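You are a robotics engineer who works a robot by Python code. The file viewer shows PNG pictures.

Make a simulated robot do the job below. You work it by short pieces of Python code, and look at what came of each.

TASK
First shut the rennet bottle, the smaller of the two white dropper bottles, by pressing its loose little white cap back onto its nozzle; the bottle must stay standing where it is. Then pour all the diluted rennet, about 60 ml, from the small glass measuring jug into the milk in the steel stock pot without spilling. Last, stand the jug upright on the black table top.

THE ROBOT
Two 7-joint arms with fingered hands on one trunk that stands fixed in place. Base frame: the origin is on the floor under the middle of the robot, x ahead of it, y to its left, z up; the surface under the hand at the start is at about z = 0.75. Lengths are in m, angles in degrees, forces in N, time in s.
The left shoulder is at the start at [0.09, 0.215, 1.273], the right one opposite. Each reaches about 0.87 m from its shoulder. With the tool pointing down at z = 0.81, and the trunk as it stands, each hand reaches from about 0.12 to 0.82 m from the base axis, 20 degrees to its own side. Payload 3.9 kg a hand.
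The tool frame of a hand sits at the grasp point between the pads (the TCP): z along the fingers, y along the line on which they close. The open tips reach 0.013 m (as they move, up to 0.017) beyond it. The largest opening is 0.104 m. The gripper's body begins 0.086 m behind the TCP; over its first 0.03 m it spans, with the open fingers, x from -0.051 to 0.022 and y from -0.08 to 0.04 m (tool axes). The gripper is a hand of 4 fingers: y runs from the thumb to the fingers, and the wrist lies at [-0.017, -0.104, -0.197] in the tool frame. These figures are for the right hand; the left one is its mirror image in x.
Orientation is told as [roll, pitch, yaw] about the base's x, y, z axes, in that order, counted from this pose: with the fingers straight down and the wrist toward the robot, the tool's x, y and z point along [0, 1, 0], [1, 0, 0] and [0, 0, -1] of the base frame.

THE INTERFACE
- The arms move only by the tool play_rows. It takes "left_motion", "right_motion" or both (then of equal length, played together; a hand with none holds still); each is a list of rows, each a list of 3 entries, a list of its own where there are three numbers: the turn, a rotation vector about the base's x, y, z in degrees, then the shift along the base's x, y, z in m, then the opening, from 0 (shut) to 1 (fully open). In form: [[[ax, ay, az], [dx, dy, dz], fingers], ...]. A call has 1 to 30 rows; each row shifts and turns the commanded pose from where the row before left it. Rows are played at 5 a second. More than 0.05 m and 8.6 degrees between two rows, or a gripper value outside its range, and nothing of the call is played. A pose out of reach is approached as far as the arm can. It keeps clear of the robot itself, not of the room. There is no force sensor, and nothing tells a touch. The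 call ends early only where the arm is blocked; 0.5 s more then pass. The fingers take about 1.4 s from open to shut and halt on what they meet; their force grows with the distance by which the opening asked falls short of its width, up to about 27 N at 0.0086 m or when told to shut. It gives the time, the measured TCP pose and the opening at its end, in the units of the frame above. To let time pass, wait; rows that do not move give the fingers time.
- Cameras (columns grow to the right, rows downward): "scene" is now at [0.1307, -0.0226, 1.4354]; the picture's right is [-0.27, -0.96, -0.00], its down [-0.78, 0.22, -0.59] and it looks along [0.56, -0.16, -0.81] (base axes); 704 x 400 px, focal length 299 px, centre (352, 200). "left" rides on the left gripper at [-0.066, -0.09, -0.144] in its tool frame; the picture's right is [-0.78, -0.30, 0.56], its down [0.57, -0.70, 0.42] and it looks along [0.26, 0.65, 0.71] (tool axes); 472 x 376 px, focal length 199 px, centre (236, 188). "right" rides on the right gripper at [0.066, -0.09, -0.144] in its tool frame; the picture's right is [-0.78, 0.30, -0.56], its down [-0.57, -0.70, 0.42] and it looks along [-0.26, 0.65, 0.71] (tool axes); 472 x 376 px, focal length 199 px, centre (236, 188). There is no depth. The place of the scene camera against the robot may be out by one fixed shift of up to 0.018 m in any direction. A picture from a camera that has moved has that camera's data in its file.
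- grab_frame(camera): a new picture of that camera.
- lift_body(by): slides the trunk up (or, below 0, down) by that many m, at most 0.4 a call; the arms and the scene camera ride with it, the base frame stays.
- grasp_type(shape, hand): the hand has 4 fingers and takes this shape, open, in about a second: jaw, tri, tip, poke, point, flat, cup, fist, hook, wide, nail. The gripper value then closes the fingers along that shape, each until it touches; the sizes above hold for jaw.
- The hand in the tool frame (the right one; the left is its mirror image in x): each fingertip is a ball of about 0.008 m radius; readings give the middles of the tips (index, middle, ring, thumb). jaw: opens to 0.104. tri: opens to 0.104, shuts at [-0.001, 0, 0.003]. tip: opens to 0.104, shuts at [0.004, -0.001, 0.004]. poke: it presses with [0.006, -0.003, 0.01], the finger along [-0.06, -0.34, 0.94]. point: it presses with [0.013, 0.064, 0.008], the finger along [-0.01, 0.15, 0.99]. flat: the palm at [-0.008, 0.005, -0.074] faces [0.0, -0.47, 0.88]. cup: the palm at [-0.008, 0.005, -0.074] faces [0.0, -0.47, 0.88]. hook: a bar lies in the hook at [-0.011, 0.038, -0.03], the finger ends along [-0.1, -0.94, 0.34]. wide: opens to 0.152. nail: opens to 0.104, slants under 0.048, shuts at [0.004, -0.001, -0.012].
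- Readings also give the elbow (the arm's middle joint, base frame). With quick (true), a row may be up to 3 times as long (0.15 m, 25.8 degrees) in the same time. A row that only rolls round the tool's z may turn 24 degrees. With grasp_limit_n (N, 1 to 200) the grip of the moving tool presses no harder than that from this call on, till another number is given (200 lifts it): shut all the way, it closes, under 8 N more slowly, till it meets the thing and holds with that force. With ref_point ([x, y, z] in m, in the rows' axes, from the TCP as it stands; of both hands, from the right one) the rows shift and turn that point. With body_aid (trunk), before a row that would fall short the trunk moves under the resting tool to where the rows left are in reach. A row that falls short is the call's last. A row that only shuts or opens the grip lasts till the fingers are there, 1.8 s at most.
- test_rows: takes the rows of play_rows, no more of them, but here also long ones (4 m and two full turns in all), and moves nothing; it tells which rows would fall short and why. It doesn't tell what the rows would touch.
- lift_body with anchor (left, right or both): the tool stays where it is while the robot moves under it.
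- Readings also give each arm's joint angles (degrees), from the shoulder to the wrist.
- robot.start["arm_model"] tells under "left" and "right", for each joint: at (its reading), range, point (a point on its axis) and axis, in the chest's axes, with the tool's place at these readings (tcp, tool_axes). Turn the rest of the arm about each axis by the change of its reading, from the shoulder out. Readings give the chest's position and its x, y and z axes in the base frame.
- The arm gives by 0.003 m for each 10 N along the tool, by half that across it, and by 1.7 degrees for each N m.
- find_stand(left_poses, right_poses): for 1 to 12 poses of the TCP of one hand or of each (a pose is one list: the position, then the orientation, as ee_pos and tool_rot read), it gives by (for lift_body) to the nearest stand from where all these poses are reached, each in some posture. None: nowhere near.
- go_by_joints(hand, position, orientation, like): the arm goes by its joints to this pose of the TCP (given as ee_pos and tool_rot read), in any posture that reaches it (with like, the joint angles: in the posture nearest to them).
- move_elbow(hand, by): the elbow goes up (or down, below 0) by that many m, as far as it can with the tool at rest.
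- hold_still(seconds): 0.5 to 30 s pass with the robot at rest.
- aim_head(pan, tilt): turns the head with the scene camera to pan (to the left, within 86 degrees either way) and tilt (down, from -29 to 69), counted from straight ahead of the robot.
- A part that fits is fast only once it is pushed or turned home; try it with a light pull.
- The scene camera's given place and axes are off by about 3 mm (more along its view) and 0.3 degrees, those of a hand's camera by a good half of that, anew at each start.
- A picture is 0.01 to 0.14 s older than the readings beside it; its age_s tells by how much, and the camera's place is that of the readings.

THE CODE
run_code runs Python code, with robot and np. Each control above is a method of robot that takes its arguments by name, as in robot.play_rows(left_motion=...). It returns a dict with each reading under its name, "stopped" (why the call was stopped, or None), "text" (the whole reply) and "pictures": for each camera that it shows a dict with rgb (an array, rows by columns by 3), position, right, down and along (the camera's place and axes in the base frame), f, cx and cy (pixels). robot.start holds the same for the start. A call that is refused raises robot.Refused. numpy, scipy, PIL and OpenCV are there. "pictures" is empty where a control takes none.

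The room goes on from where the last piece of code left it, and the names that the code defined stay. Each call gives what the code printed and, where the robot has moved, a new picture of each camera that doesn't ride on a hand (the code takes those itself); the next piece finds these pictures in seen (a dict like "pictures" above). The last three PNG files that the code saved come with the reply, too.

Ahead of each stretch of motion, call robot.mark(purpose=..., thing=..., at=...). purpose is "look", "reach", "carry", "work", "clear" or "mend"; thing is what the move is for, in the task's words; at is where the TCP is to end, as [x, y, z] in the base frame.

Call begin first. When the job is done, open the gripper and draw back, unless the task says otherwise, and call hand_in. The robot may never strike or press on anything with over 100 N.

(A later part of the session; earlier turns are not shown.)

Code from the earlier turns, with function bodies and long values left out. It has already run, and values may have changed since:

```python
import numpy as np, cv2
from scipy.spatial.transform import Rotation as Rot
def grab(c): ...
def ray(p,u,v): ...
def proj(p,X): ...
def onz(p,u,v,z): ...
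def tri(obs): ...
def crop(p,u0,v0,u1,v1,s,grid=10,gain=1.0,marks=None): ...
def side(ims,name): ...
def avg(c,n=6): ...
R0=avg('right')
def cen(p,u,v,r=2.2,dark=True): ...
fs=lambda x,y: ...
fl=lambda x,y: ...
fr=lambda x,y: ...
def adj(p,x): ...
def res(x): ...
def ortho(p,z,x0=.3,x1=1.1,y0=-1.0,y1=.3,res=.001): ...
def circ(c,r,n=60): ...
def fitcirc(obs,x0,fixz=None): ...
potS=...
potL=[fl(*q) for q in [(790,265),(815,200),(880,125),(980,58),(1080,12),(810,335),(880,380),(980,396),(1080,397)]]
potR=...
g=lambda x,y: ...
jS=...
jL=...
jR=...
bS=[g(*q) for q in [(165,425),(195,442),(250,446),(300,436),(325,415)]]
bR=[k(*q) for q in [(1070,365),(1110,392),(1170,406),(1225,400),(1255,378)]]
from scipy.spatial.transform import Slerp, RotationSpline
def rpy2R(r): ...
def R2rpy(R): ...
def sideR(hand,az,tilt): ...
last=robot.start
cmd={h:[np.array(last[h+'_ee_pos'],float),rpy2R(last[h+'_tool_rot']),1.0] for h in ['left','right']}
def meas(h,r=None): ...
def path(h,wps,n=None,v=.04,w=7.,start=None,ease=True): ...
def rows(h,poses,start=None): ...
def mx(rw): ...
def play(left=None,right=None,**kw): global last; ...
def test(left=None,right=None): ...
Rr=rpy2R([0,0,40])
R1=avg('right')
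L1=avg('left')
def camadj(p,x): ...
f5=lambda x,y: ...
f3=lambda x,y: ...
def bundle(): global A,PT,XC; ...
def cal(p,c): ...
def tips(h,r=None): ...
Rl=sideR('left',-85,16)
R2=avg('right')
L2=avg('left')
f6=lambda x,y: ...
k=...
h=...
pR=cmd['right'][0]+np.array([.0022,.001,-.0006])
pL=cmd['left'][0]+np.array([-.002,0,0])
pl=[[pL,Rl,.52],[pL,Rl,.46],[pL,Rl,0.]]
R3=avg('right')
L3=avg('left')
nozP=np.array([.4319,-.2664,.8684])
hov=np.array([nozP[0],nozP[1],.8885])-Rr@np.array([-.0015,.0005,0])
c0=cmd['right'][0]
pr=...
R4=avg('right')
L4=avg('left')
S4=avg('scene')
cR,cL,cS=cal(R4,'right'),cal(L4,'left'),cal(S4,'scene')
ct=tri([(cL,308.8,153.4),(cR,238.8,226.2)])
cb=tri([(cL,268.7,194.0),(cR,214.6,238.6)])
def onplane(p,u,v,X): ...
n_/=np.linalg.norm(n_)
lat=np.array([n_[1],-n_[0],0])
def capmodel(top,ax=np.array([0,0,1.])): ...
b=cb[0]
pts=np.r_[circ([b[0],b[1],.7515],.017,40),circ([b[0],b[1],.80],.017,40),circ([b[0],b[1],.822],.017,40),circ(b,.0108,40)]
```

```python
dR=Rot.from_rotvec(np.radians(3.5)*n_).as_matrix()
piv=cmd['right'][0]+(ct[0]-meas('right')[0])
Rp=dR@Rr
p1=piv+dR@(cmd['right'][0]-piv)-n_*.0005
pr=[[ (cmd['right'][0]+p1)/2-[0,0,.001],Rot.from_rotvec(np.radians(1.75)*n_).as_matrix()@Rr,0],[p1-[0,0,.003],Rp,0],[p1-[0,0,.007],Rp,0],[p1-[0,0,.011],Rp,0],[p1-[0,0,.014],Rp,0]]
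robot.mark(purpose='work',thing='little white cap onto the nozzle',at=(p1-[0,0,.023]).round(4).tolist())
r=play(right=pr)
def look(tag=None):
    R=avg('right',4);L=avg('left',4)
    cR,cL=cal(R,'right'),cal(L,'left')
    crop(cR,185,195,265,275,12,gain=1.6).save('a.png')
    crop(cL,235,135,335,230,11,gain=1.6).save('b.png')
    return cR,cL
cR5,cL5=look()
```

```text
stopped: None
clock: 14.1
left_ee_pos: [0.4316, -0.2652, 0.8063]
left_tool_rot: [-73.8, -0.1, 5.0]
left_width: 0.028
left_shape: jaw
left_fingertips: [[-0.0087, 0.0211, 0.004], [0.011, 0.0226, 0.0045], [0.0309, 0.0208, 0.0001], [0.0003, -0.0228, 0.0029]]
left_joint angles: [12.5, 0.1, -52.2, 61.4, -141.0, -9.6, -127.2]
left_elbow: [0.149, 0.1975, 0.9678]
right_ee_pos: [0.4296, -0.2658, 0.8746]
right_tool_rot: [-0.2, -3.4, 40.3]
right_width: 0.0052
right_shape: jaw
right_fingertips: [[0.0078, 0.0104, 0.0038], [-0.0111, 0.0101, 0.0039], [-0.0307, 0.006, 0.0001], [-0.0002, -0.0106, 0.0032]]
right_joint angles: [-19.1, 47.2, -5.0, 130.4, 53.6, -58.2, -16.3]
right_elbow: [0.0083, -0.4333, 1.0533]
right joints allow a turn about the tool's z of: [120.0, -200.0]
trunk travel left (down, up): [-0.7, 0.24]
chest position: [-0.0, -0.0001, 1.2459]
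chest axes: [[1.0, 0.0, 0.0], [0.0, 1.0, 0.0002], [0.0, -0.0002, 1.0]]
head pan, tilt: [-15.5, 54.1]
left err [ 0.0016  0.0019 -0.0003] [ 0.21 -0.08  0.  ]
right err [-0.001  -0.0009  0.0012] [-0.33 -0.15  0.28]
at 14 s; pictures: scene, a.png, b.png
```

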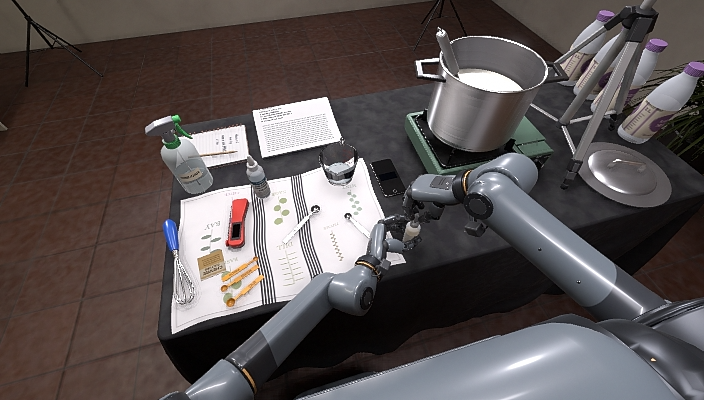

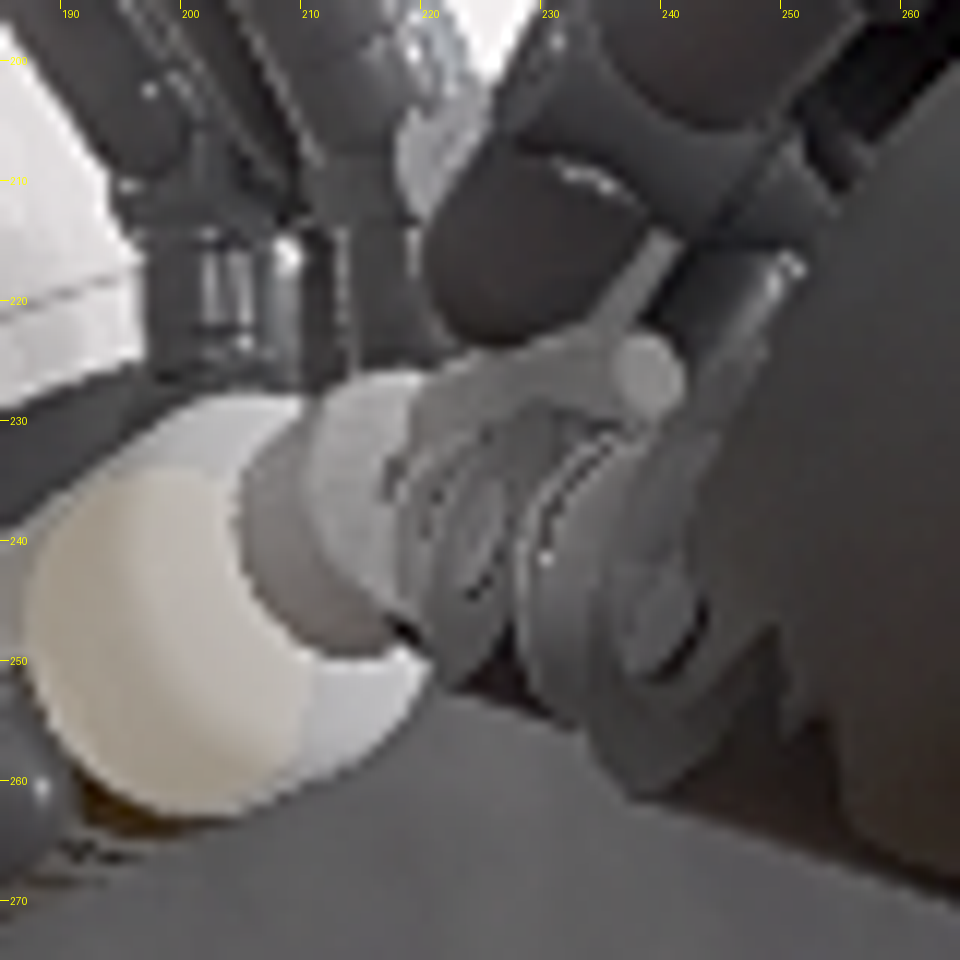

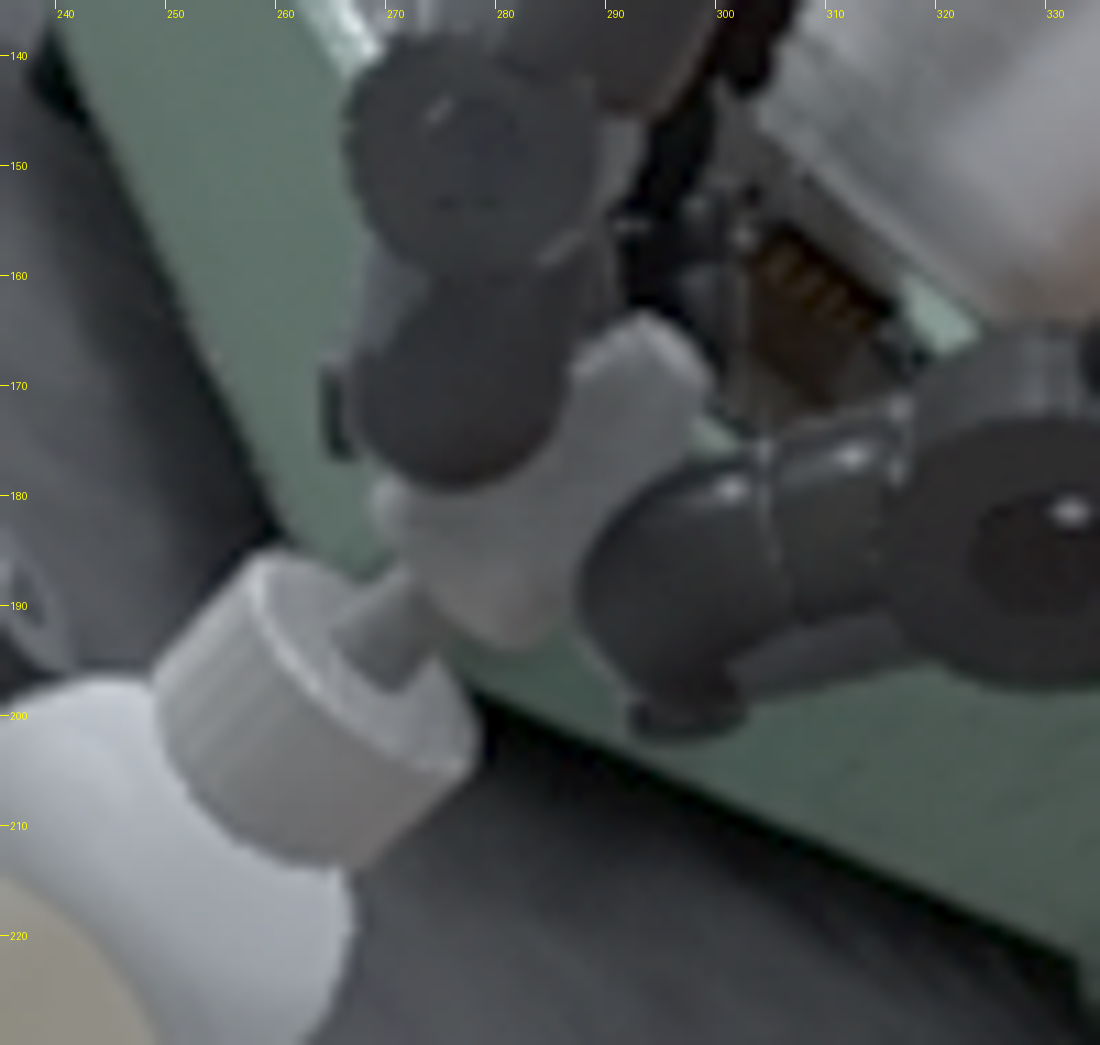

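```python
for nm,uv in [('collar',(268.7,194)),('capbase',(276,186.5)),('captop',(296,166.7))]:
    X=onplane(cL5,*uv,cb[0]);print(nm,((X-cb[0])@lat*1000).round(2),X[2].round(4))
c0=cmd['right'][0].copy()
pr=[[c0-[0,0,d],Rp,0] for d in [.003,.006,.008,.010,.0115,.012]]
r=play(right=pr)
cR6,cL6=look()
```

```text
collar -0.84 0.8526
capbase -0.99 0.8612
captop -1.0 0.8826
stopped: None
clock: 15.5
left_ee_pos: [0.4316, -0.2651, 0.8063]
left_tool_rot: [-73.9, 0.0, 5.0]
left_width: 0.028
left_shape: jaw
left_fingertips: [[-0.0087, 0.0211, 0.004], [0.011, 0.0226, 0.0045], [0.0309, 0.0208, 0.0001], [0.0003, -0.0228, 0.0029]]
left_joint angles: [12.6, 0.0, -52.3, 61.3, -141.0, -9.7, -127.1]
left_elbow: [0.1528, 0.1951, 0.9662]
right_ee_pos: [0.4299, -0.2649, 0.8648]
right_tool_rot: [-0.1, -3.5, 40.3]
right_width: 0.0053
right_shape: jaw
right_fingertips: [[0.0076, 0.01, 0.0026], [-0.0116, 0.0089, 0.0042], [-0.0307, 0.006, 0.0001], [-0.0002, -0.0106, 0.0032]]
right_joint angles: [-19.0, 46.7, -6.1, 129.2, 52.8, -57.1, -17.0]
right_elbow: [0.0083, -0.4305, 1.0522]
right joints allow a turn about the tool's z of: [110.0, -200.0]
trunk travel left (down, up): [-0.7, 0.24]
chest position: [-0.0003, 0.0001, 1.2459]
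chest axes: [[1.0, 0.0, 0.0003], [0.0, 1.0, 0.0], [-0.0003, 0.0, 1.0]]
head pan, tilt: [-15.5, 54.1]
left err [ 0.0016  0.002  -0.0003] [0.1  0.01 0.  ]
right err [-0.0007 -0.      0.0034] [-0.19 -0.16  0.29]
at 16 s; pictures: scene, a.png, b.png
```

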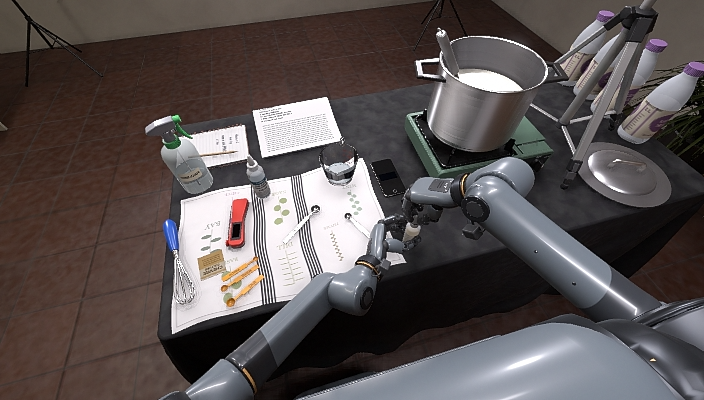

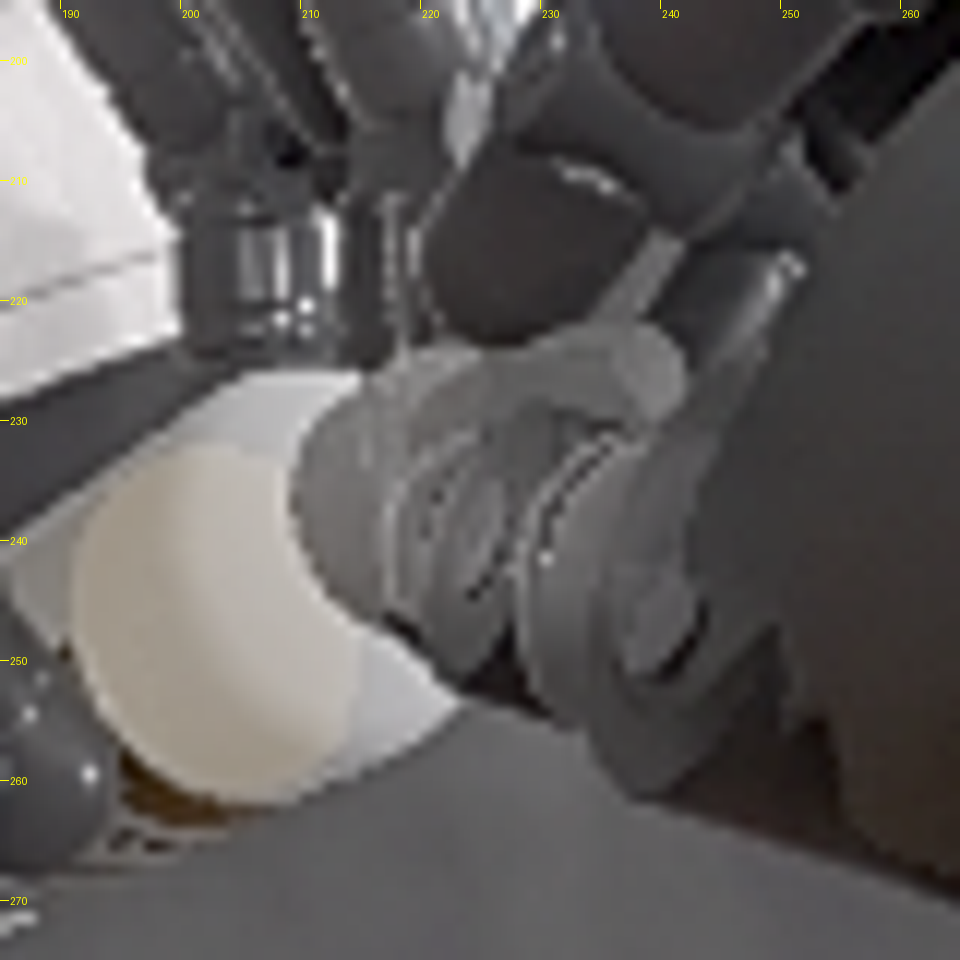

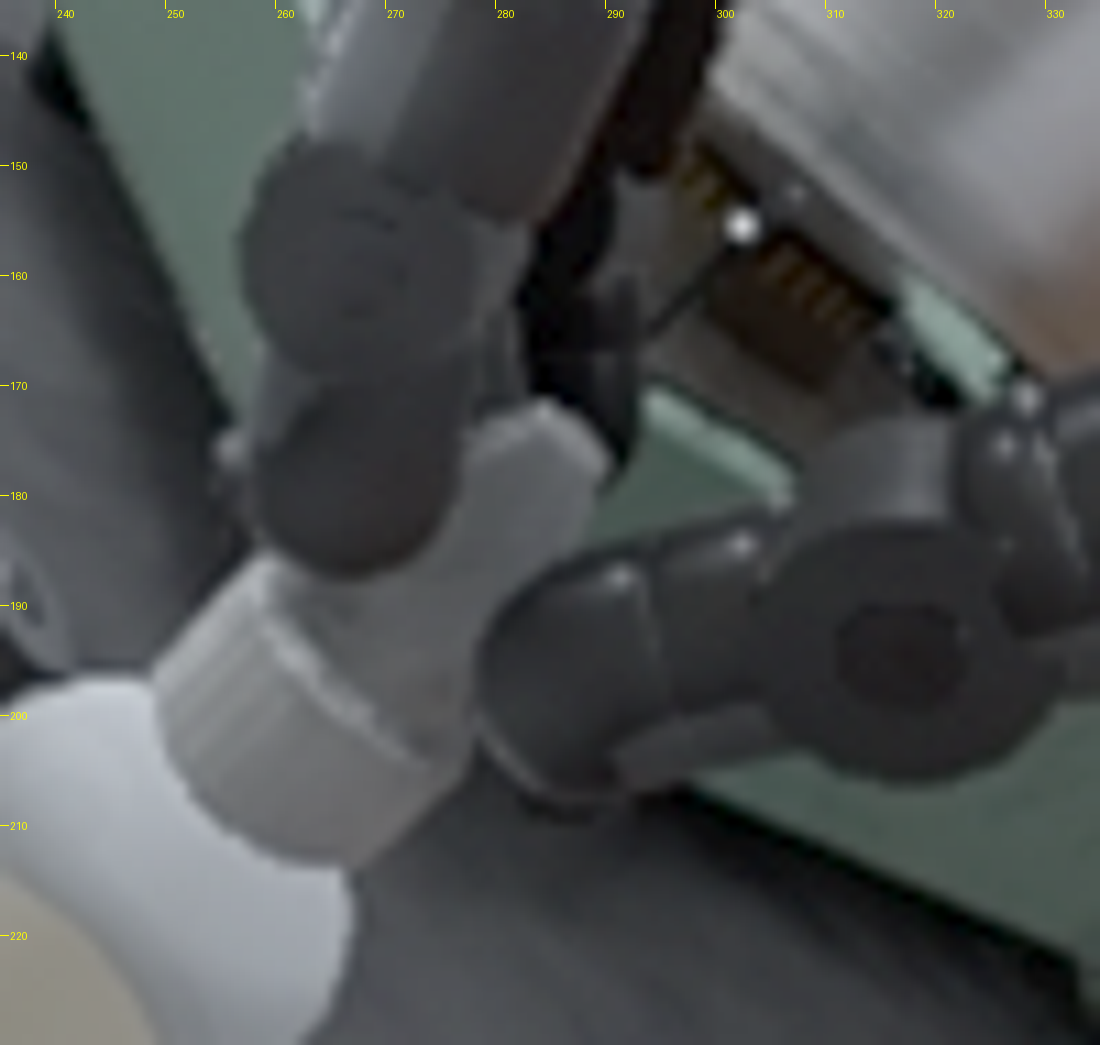

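```python
def capz(cL,uv):
    X=onplane(cL,*uv,cb[0]);print('cap top lat',((X-cb[0])@lat*1000).round(2),'z',X[2].round(4))
capz(cL6,(286.8,174.8))
c0=cmd['right'][0].copy()
pr=[[c0-[0,0,d],Rp,0] for d in [.0015,.003,.0035]]
r=play(right=pr)
cR7,cL7=look()
```

```text
cap top lat -1.51 z 0.8736
stopped: None
clock: 16.3
left_ee_pos: [0.4313, -0.265, 0.8063]
left_tool_rot: [-73.7, -0.2, 5.0]
left_width: 0.028
left_shape: jaw
left_fingertips: [[-0.0083, 0.0223, 0.0033], [0.011, 0.0226, 0.0045], [0.0309, 0.0208, 0.0001], [0.0003, -0.0228, 0.0029]]
left_joint angles: [12.6, 0.0, -52.3, 61.2, -141.0, -9.7, -127.1]
left_elbow: [0.1528, 0.1951, 0.9662]
right_ee_pos: [0.4306, -0.2655, 0.8626]
right_tool_rot: [-0.3, -3.6, 40.1]
right_width: 0.0074
right_shape: jaw
right_fingertips: [[0.0076, 0.01, 0.0026], [-0.0116, 0.0089, 0.0042], [-0.0307, 0.006, 0.0001], [0.0016, -0.011, 0.0015]]
right_joint angles: [-19.0, 46.6, -6.2, 129.0, 52.8, -56.7, -17.3]
right_elbow: [0.0086, -0.4297, 1.051]
right joints allow a turn about the tool's z of: [110.0, -200.0]
trunk travel left (down, up): [-0.7, 0.24]
chest position: [-0.0004, -0.0003, 1.2465]
chest axes: [[1.0, 0.0, 0.0007], [0.0, 1.0, -0.0002], [-0.0007, 0.0002, 1.0]]
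head pan, tilt: [-15.5, 54.1]
left err [ 0.0013  0.0021 -0.0003] [ 0.32 -0.17  0.  ]
right err [ 0.     -0.0006  0.0047] [-0.28 -0.37  0.08]
at 16 s; pictures: scene, a.png, b.png
```

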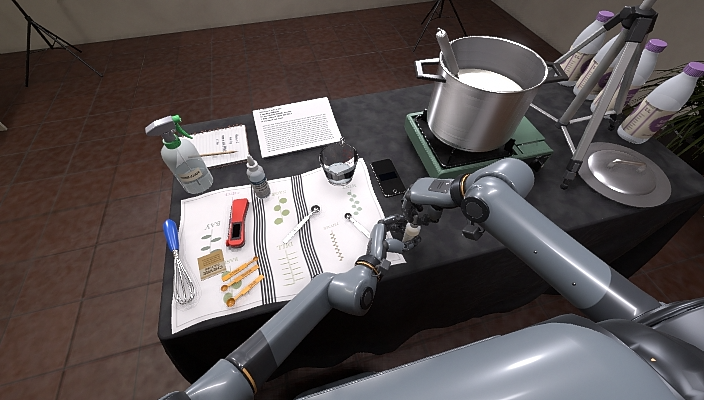

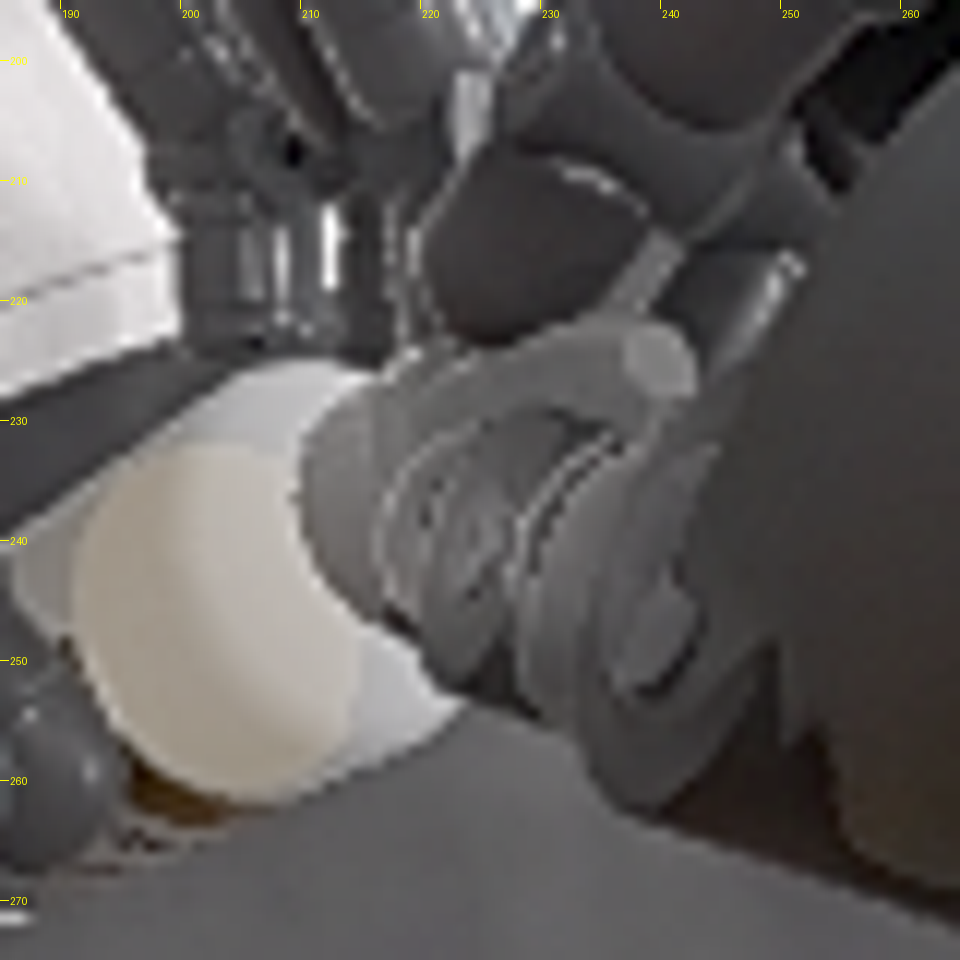

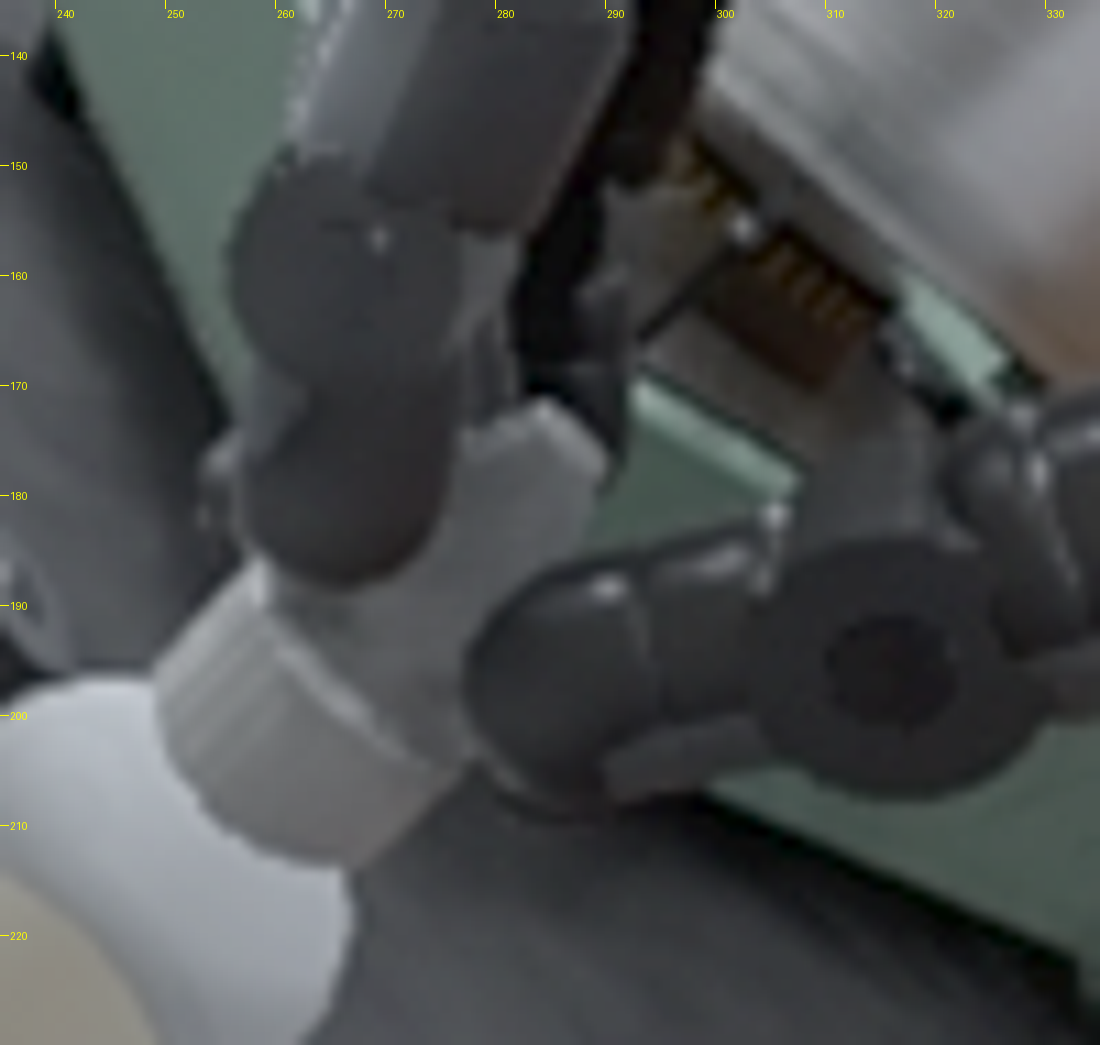

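```python
c0=cmd['right'][0].copy()
robot.mark(purpose='work',thing='little white cap (light pull to check it)',at=(c0+[0,0,.012]).round(4).tolist())
pr=[[c0+[0,0,d],Rp,0] for d in [.0015,.003,.005,.008,.0105,.012]]
r=play(right=pr,grasp_limit_n=1.5)
cR8,cL8=look()
```

```text
stopped: None
clock: 17.8
left_ee_pos: [0.4308, -0.2661, 0.8072]
left_tool_rot: [-73.8, -0.2, 5.0]
left_width: 0.0283
left_shape: jaw
left_fingertips: [[-0.0089, 0.0214, 0.0039], [0.011, 0.0226, 0.0045], [0.0309, 0.0208, 0.0001], [-0.0015, -0.023, 0.0029]]
left_joint angles: [12.4, 0.0, -52.2, 61.5, -141.0, -9.6, -127.3]
left_elbow: [0.1485, 0.1991, 0.9668]
right_ee_pos: [0.4293, -0.2644, 0.8691]
right_tool_rot: [-0.2, -3.3, 40.2]
right_width: 0.0058
right_shape: jaw
right_fingertips: [[0.0076, 0.0111, 0.0039], [-0.0115, 0.0104, 0.0036], [-0.0307, 0.006, 0.0001], [0.0005, -0.013, 0.0031]]
right_joint angles: [-19.0, 47.1, -5.5, 129.9, 53.3, -57.7, -16.5]
right_elbow: [0.0077, -0.4295, 1.0559]
right joints allow a turn about the tool's z of: [120.0, -200.0]
trunk travel left (down, up): [-0.7, 0.24]
chest position: [-0.0004, -0.0008, 1.2463]
chest axes: [[1.0, 0.0, -0.0002], [0.0, 1.0, 0.0002], [0.0002, -0.0002, 1.0]]
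head pan, tilt: [-15.5, 54.1]
left err [0.0008 0.001  0.0006] [ 0.22 -0.18  0.  ]
right err [-0.0013  0.0005 -0.0008] [-0.4  -0.08  0.18]
at 18 s; pictures: scene, a.png, b.png
```

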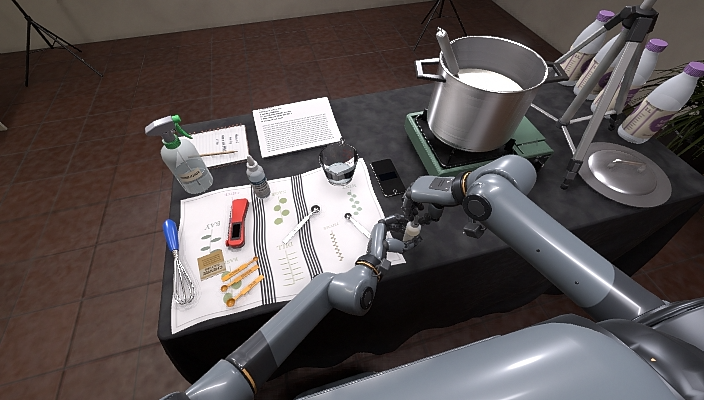

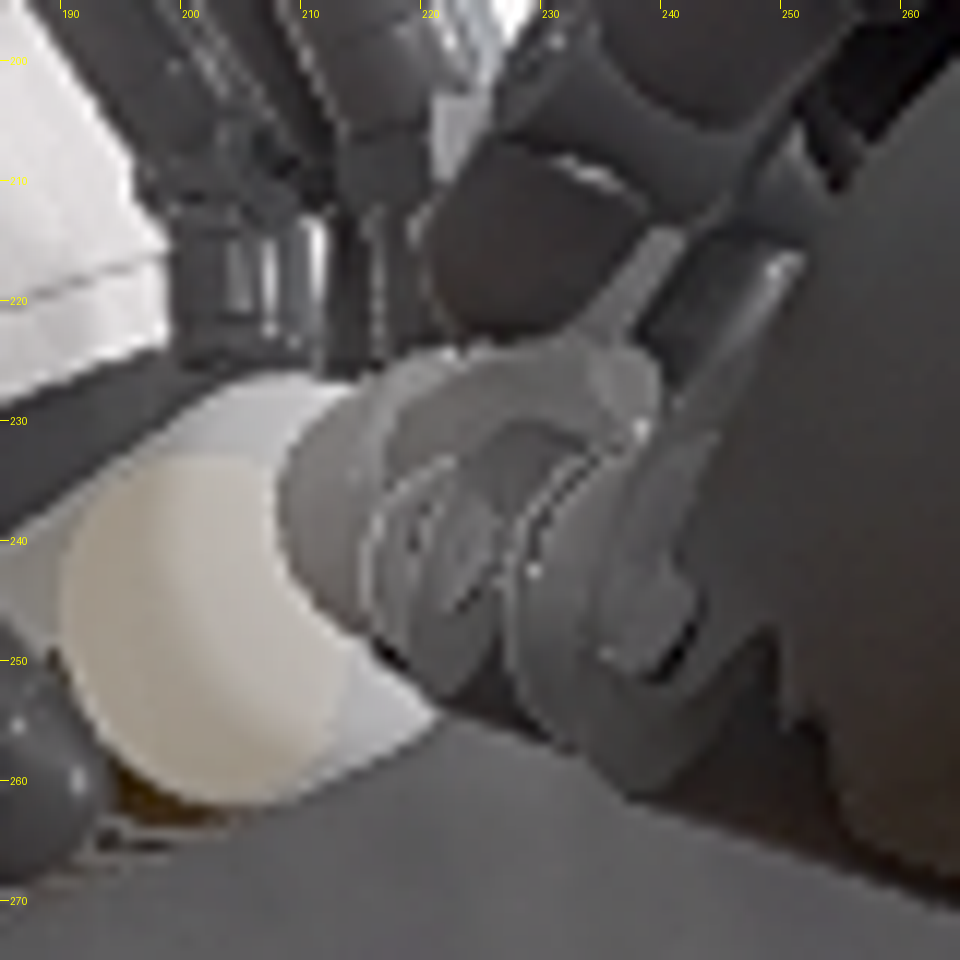

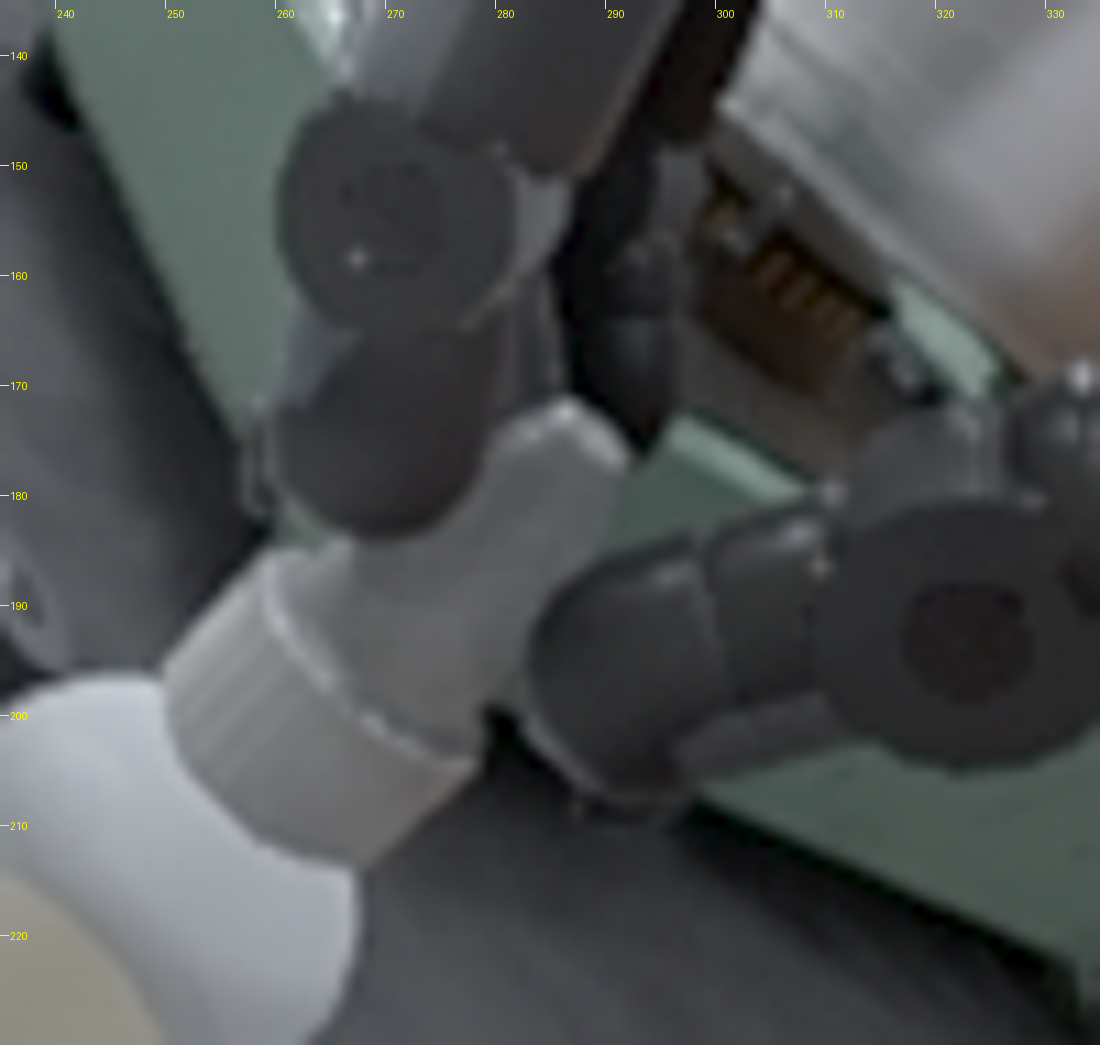

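```python
S0b,L0b,R0b=A['S0'],A['L0'],A['R0']
pot,e=fitcirc([(S0b,potS),(L0b,potL),(R0b,potR)],[.7,-.55,1.05,.13]);print('pot rim',pot,e)
jug,e=fitcirc([(S0b,jS),(L0b,jL),(R0b,jR)],[.69,-.14,.84,.05]);print('jug rim',jug,e)
jb,e=fitcirc([(S0b,bS),(R0b,bR)],[.69,-.14,.755,.035],fixz=.755);print('jug base',jb,e)
sp=tri([(S0b,*g(215,360)),(L0b,*h(722,436)),(R0b,*k(998,232))]) if callable(h) else None
hh=lambda x,y:(295+(x-480)/8,175+y/8);kk=lambda x,y:(70+(x-920)/8,100+y/8);gg=lambda x,y:(310+x/8,130+y/8)
print('spout',tri([(S0b,*gg(215,360)),(L0b,*hh(722,436)),(R0b,*kk(998,232))])[0])
print('handle',tri([(S0b,*gg(266,72)),(L0b,*hh(640,88)),(R0b,*kk(1385,190))])[0])
print('thermometer top',PT['p18'],'other bottle',PT['p17'])
pts=np.r_[circ(jug[:3],jug[3]),circ([jug[0],jug[1],.754],jb[3])]
side([crop(R1,220,25,305,115,9,gain=1.3,marks=proj(A['R1'],pts)),crop(R2,240,0,330,90,9,gain=1.3,marks=proj(A['R2'],pts))],'a.png')
side([crop(L1,140,60,225,150,9,gain=1.3,marks=proj(A['L1'],pts)),crop(L2,100,30,200,130,8,gain=1.3,marks=proj(A['L2'],pts))],'b.png')
side([crop(L2,300,0,472,240,4,grid=20,gain=1.5),crop(R0,330,120,472,300,5,grid=20,gain=1.5)],'c.png')
```

```text
pot rim [ 0.688  -0.5337  1.0546  0.1225] 0.003176233262166095
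jug rim [ 0.6895 -0.1499  0.8381  0.0543] 0.003051694400717085
jug base [ 0.688  -0.1508  0.755   0.0367] 0.0018790839491975575
spout [ 0.6287 -0.1276  0.8419]
handle [ 0.7733 -0.1822  0.8197]
thermometer top [ 0.6453 -0.3527  1.1625] other bottle [0.6856 0.0746 0.9092]
at 18 s; pictures: a.png, b.png, c.png
```

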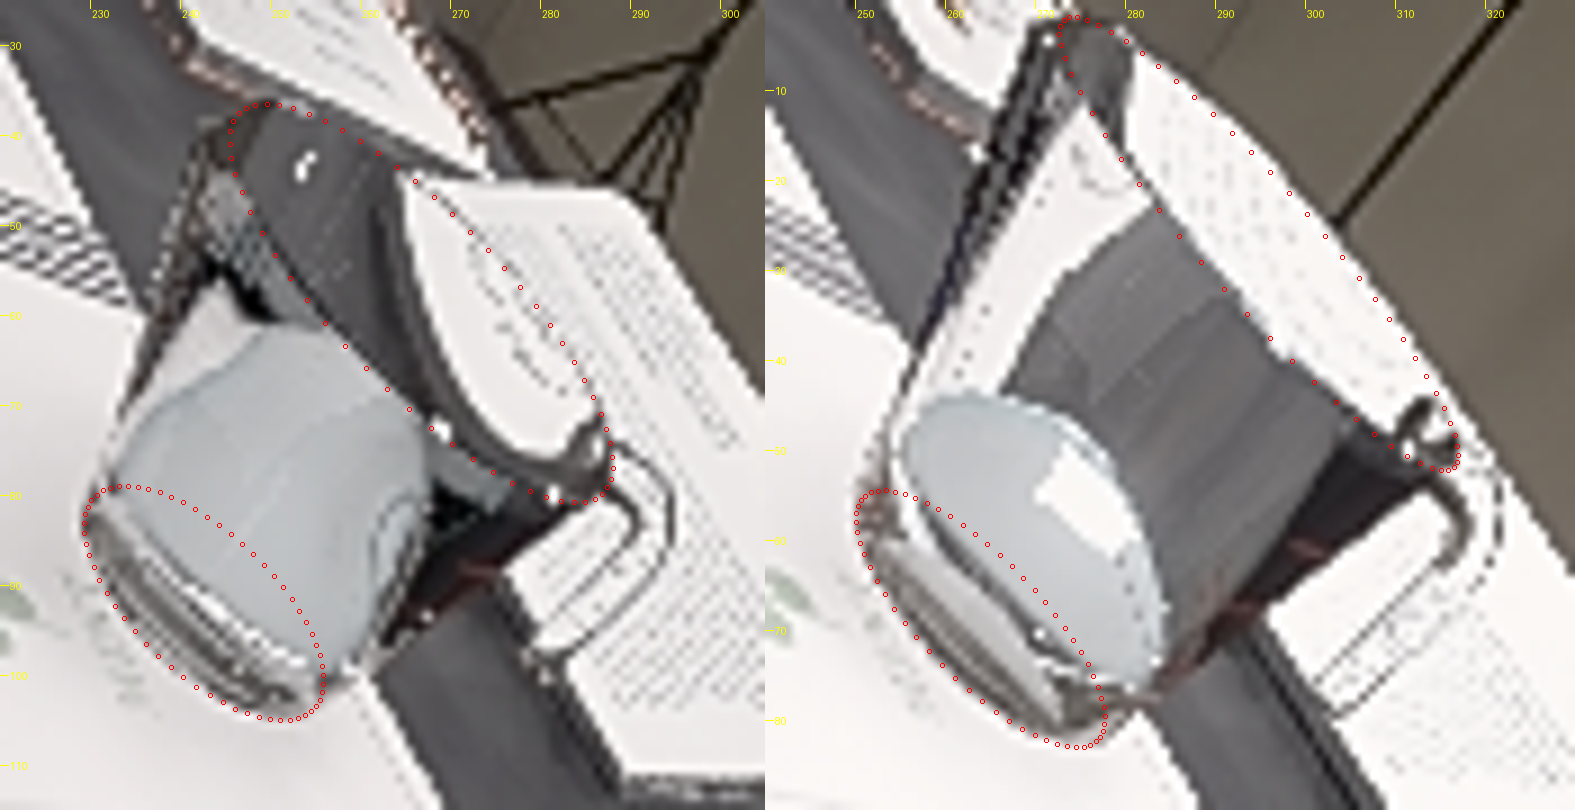

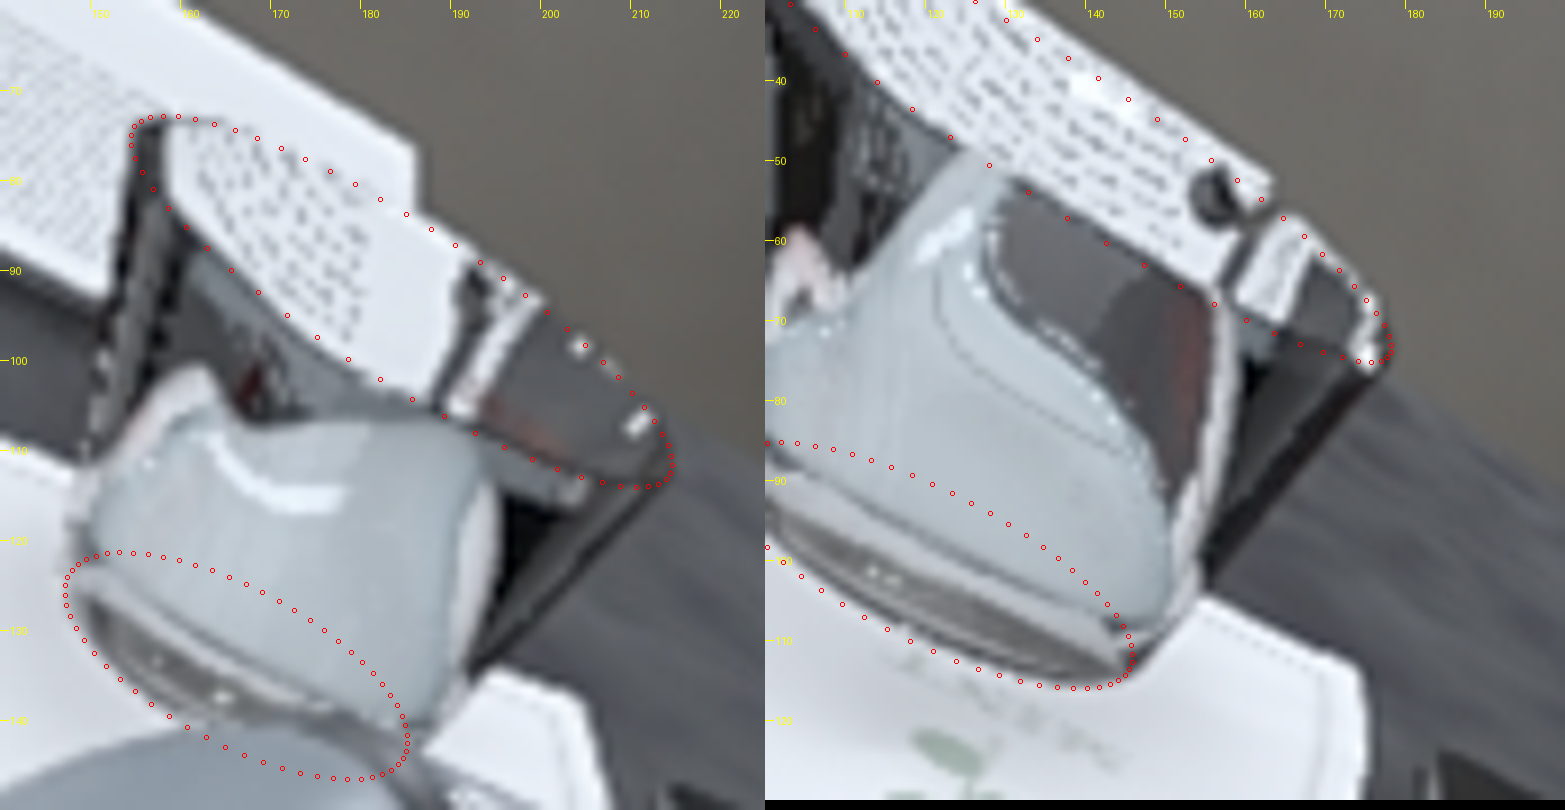

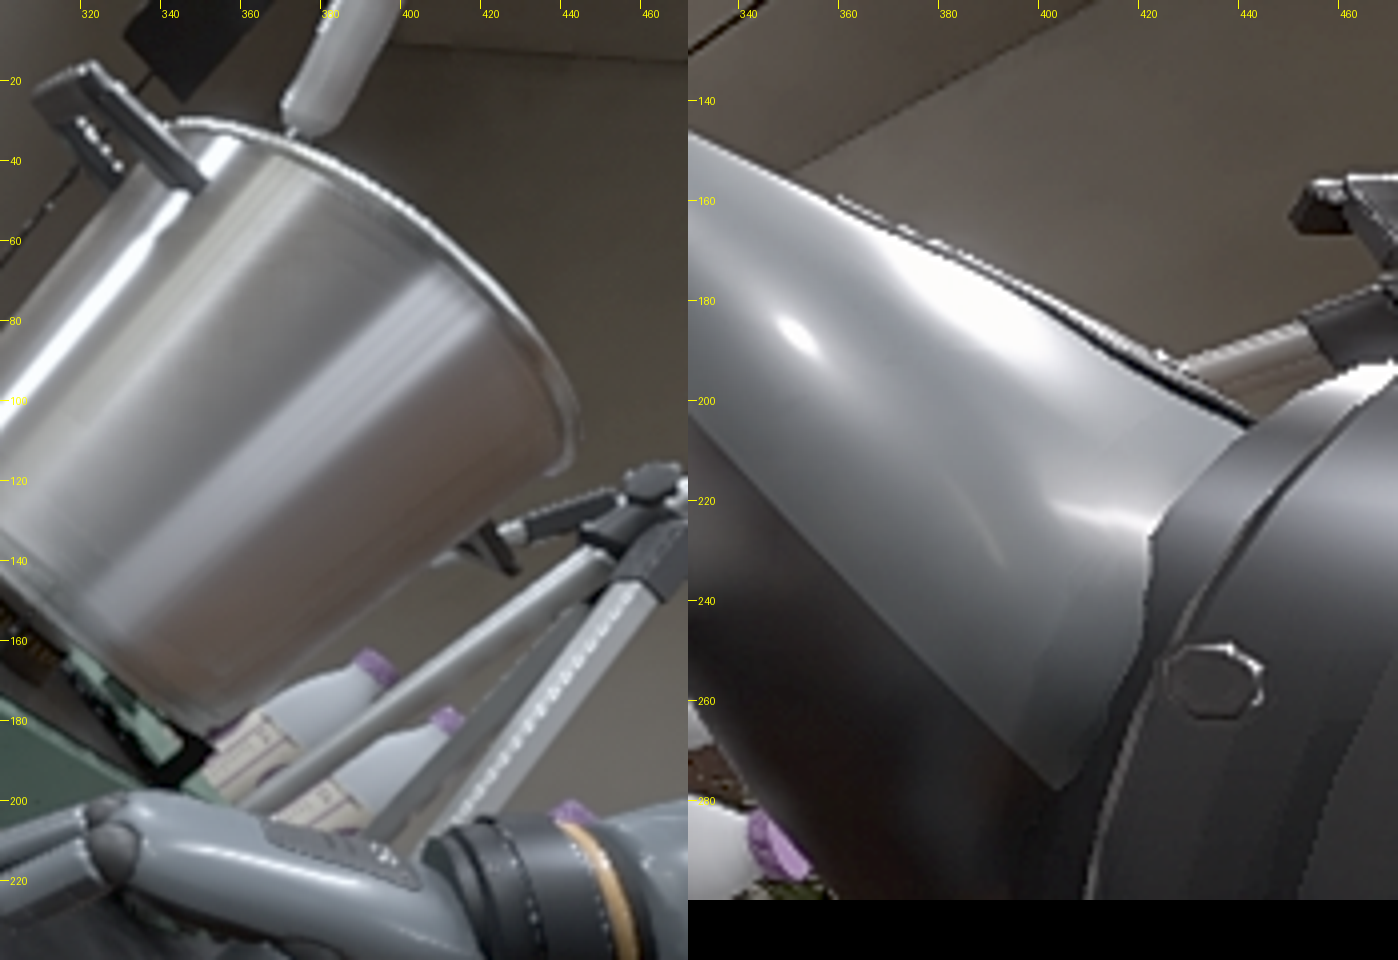

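```python
jugC=np.array([.689,-.1503,.753])
AL,TI=15,12
Rj=sideR('right',AL,TI)
gj=np.array([jugC[0],jugC[1],.806])+.003*np.array([np.cos(np.radians(AL)),np.sin(np.radians(AL)),0])
pre=gj-Rj[:,2]*.08+[0,0,.045]
def handpts(h,p,R):
    s=1 if h=='right' else -1
    Q=[]
    for x in (.012,-.011,-.035):
        for y,z in [(.06,0),(.065,-.03),(.05,-.06),(.03,-.085)]: Q.append([x,y,z,.014])
    for y,z,r_ in [(-.06,0,.01),(-.06,-.03,.012),(-.06,-.06,.018),(-.04,-.09,.022)]: Q.append([0,y,z,r_])
    for x in (0,-.03):
        for y,z in [(.005,-.10),(-.025,-.125)]: Q.append([x,y,z,.025])
    Q+=[[-.017,-.05,-.145,.035],[-.017,-.075,-.17,.04],[-.017,-.104,-.197,.05],[.066,-.09,-.144,.028]]
    Q=np.array(Q);Q[:,0]*=s
    return p+Q[:,:3]@R.T,Q[:,3]
def dseg(P,a,b):
    a=np.array(a);b=np.array(b);t=np.clip((P-a)@(b-a)/((b-a)@(b-a)),0,1);return np.linalg.norm(P-(a+t[:,None]*(b-a)),axis=1)
def dpot(P):
    rr=np.hypot(P[:,0]-pot[0],P[:,1]-pot[1]);return np.hypot(np.abs(rr-.125),np.maximum(P[:,2]-1.057,0))
def clear(P,r_):
    return dict(bottle=(dseg(P,[.432,-.2665,.75],[.432,-.2665,.862])-r_-.016).min(),pot=(dpot(P)-r_).min(),
      therm=(dseg(P,[.645,-.353,1.17],[.668,-.44,1.0])-r_-.014).min(),phandle=(dseg(P,[.64,-.365,1.04],[.72,-.365,1.04])-r_-.01).min(),table=(P[:,2]-r_-.753).min())
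def rep(h,poses,extra=None):
    for i,(p,R,g_) in enumerate(poses):
        P,r_=handpts(h,p,R)
        if extra is not None: P=np.r_[P,p+extra[:,:3]@R.T];r_=np.r_[r_,extra[:,3]]
        print(i,p.round(3),{k:round(float(v),3) for k,v in clear(P,r_).items()})
c0=cmd['right'][0].copy()
sl=Slerp([0,1],Rot.from_matrix([Rp,Rj]))
st=[c0+[0,0,.002],Rp,.25]
pr=[[c0,Rp,.15],st]+path('right',[(c0+[0.004,0,.055],sl(.03).as_matrix(),.45),(np.array([.49,-.245,.985]),sl(.35).as_matrix(),.8),(np.array([.565,-.195,.95]),sl(.78).as_matrix(),1.),(pre,Rj,1.)],n=26,start=st)
l0=cmd['left'][0].copy()
stl=[l0,Rl,.62]
Rl2=sideR('left',-55,30)
plv=path('left',[(l0-Rl[:,2]*.07+[0,0,.005],Rl,.7),(np.array([.42,-.04,.90]),sideR('left',-75,22),.8),(np.array([.42,.17,.98]),Rl2,.8)],n=18,start=stl)
pl=[[l0,Rl,0],[l0,Rl,0],[l0,Rl,.42],[l0,Rl,.55],stl]+plv+[plv[-1]]*5
print(len(pl),len(pr))
test(pl,pr)
rep('right',pr)
for i in range(len(pr)):
    P,a=handpts('right',*pr[i][:2]);Q,b_=handpts('left',*pl[i][:2])
    print(i,round((np.linalg.norm(P[:,None]-Q[None],axis=2)-a[:,None]-b_[None]).min(),3),end='; ')
```

```text
28 28
left_motion (28, np.float64(3.1762846188589586), np.float64(0.03192934875627751))
right_motion (28, np.float64(7.221850199221803), np.float64(0.0219555624159346))
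right hand would fall short: row 26, 27 (row 26: joint 7 at its end (1 is at the shoulder); short by 0.017 m and 4.0 degrees; the last pose is in reach with the trunk moved by -0.15 m; with body_aid the robot looks for a place from which the rows are in reach)
left fingertips at the last pose, as now bent (base frame): [[0.442, 0.176, 0.985], [0.438, 0.186, 0.968], [0.429, 0.196, 0.953], [0.404, 0.155, 0.979]]
right fingertips at the last pose, as now bent (base frame): [[0.623, -0.179, 0.876], [0.619, -0.179, 0.857], [0.611, -0.176, 0.839], [0.615, -0.157, 0.868]]
0 [ 0.431 -0.265  0.87 ] {'bottle': 0.032, 'pot': 0.192, 'therm': 0.22, 'phandle': 0.182, 'table': 0.103}
1 [ 0.431 -0.265  0.872] {'bottle': 0.032, 'pot': 0.192, 'therm': 0.219, 'phandle': 0.181, 'table': 0.105}
2 [ 0.431 -0.265  0.877] {'bottle': 0.033, 'pot': 0.192, 'therm': 0.217, 'phandle': 0.18, 'table': 0.11}
3 [ 0.432 -0.265  0.892] {'bottle': 0.039, 'pot': 0.191, 'therm': 0.211, 'phandle': 0.175, 'table': 0.125}
4 [ 0.433 -0.265  0.914] {'bottle': 0.048, 'pot': 0.189, 'therm': 0.203, 'phandle': 0.166, 'table': 0.146}
5 [ 0.436 -0.265  0.93 ] {'bottle': 0.057, 'pot': 0.186, 'therm': 0.196, 'phandle': 0.158, 'table': 0.161}
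6 [ 0.441 -0.264  0.944] {'bottle': 0.063, 'pot': 0.181, 'therm': 0.187, 'phandle': 0.149, 'table': 0.172}
7 [ 0.448 -0.262  0.957] {'bottle': 0.067, 'pot': 0.175, 'therm': 0.175, 'phandle': 0.139, 'table': 0.182}
8 [ 0.457 -0.258  0.968] {'bottle': 0.07, 'pot': 0.167, 'therm': 0.164, 'phandle': 0.127, 'table': 0.19}
9 [ 0.467 -0.255  0.976] {'bottle': 0.073, 'pot': 0.159, 'therm': 0.154, 'phandle': 0.116, 'table': 0.195}
10 [ 0.477 -0.251  0.982] {'bottle': 0.075, 'pot': 0.152, 'therm': 0.147, 'phandle': 0.107, 'table': 0.199}
11 [ 0.487 -0.246  0.985] {'bottle': 0.076, 'pot': 0.146, 'therm': 0.141, 'phandle': 0.1, 'table': 0.2}
12 [ 0.495 -0.242  0.985] {'bottle': 0.078, 'pot': 0.141, 'therm': 0.137, 'phandle': 0.095, 'table': 0.199}
13 [ 0.504 -0.238  0.984] {'bottle': 0.08, 'pot': 0.138, 'therm': 0.135, 'phandle': 0.092, 'table': 0.197}
14 [ 0.512 -0.232  0.981] {'bottle': 0.084, 'pot': 0.136, 'therm': 0.135, 'phandle': 0.091, 'table': 0.194}
15 [ 0.52  -0.227  0.978] {'bottle': 0.09, 'pot': 0.135, 'therm': 0.137, 'phandle': 0.092, 'table': 0.191}
16 [ 0.528 -0.22   0.974] {'bottle': 0.097, 'pot': 0.136, 'therm': 0.14, 'phandle': 0.094, 'table': 0.188}
17 [ 0.536 -0.214  0.969] {'bottle': 0.098, 'pot': 0.137, 'therm': 0.145, 'phandle': 0.098, 'table': 0.185}
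18 [ 0.545 -0.208  0.964] {'bottle': 0.094, 'pot': 0.139, 'therm': 0.15, 'phandle': 0.104, 'table': 0.181}
19 [ 0.554 -0.202  0.958] {'bottle': 0.081, 'pot': 0.141, 'therm': 0.155, 'phandle': 0.108, 'table': 0.177}
20 [ 0.563 -0.196  0.951] {'bottle': 0.07, 'pot': 0.144, 'therm': 0.158, 'phandle': 0.111, 'table': 0.169}
21 [ 0.574 -0.19   0.941] {'bottle': 0.059, 'pot': 0.148, 'therm': 0.164, 'phandle': 0.116, 'table': 0.156}
22 [ 0.584 -0.185  0.926] {'bottle': 0.049, 'pot': 0.152, 'therm': 0.173, 'phandle': 0.126, 'table': 0.136}
23 [ 0.595 -0.18   0.908] {'bottle': 0.044, 'pot': 0.156, 'therm': 0.184, 'phandle': 0.139, 'table': 0.115}
24 [ 0.604 -0.176  0.892] {'bottle': 0.047, 'pot': 0.16, 'therm': 0.195, 'phandle': 0.154, 'table': 0.095}
25 [ 0.61  -0.172  0.879] {'bottle': 0.054, 'pot': 0.163, 'therm': 0.203, 'phandle': 0.167, 'table': 0.079}
26 [ 0.615 -0.17   0.87 ] {'bottle': 0.06, 'pot': 0.165, 'therm': 0.209, 'phandle': 0.175, 'table': 0.07}
27 [ 0.616 -0.17   0.868] {'bottle': 0.062, 'pot': 0.166, 'therm': 0.211, 'phandle': 0.178, 'table': 0.066}
0 0.012; 1 0.014; 2 0.019; 3 0.035; 4 0.057; 5 0.074; 6 0.089; 7 0.104; 8 0.118; 9 0.13; 10 0.145; 11 0.152; 12 0.162; 13 0.175; 14 0.19; 15 0.205; 16 0.221; 17 0.235; 18 0.242; 19 0.25; 20 0.256; 21 0.257; 22 0.251; 23 0.236; 24 0.225; 25 0.217; 26 0.213; 27 0.212;
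at 18 s; pictures: scene
```

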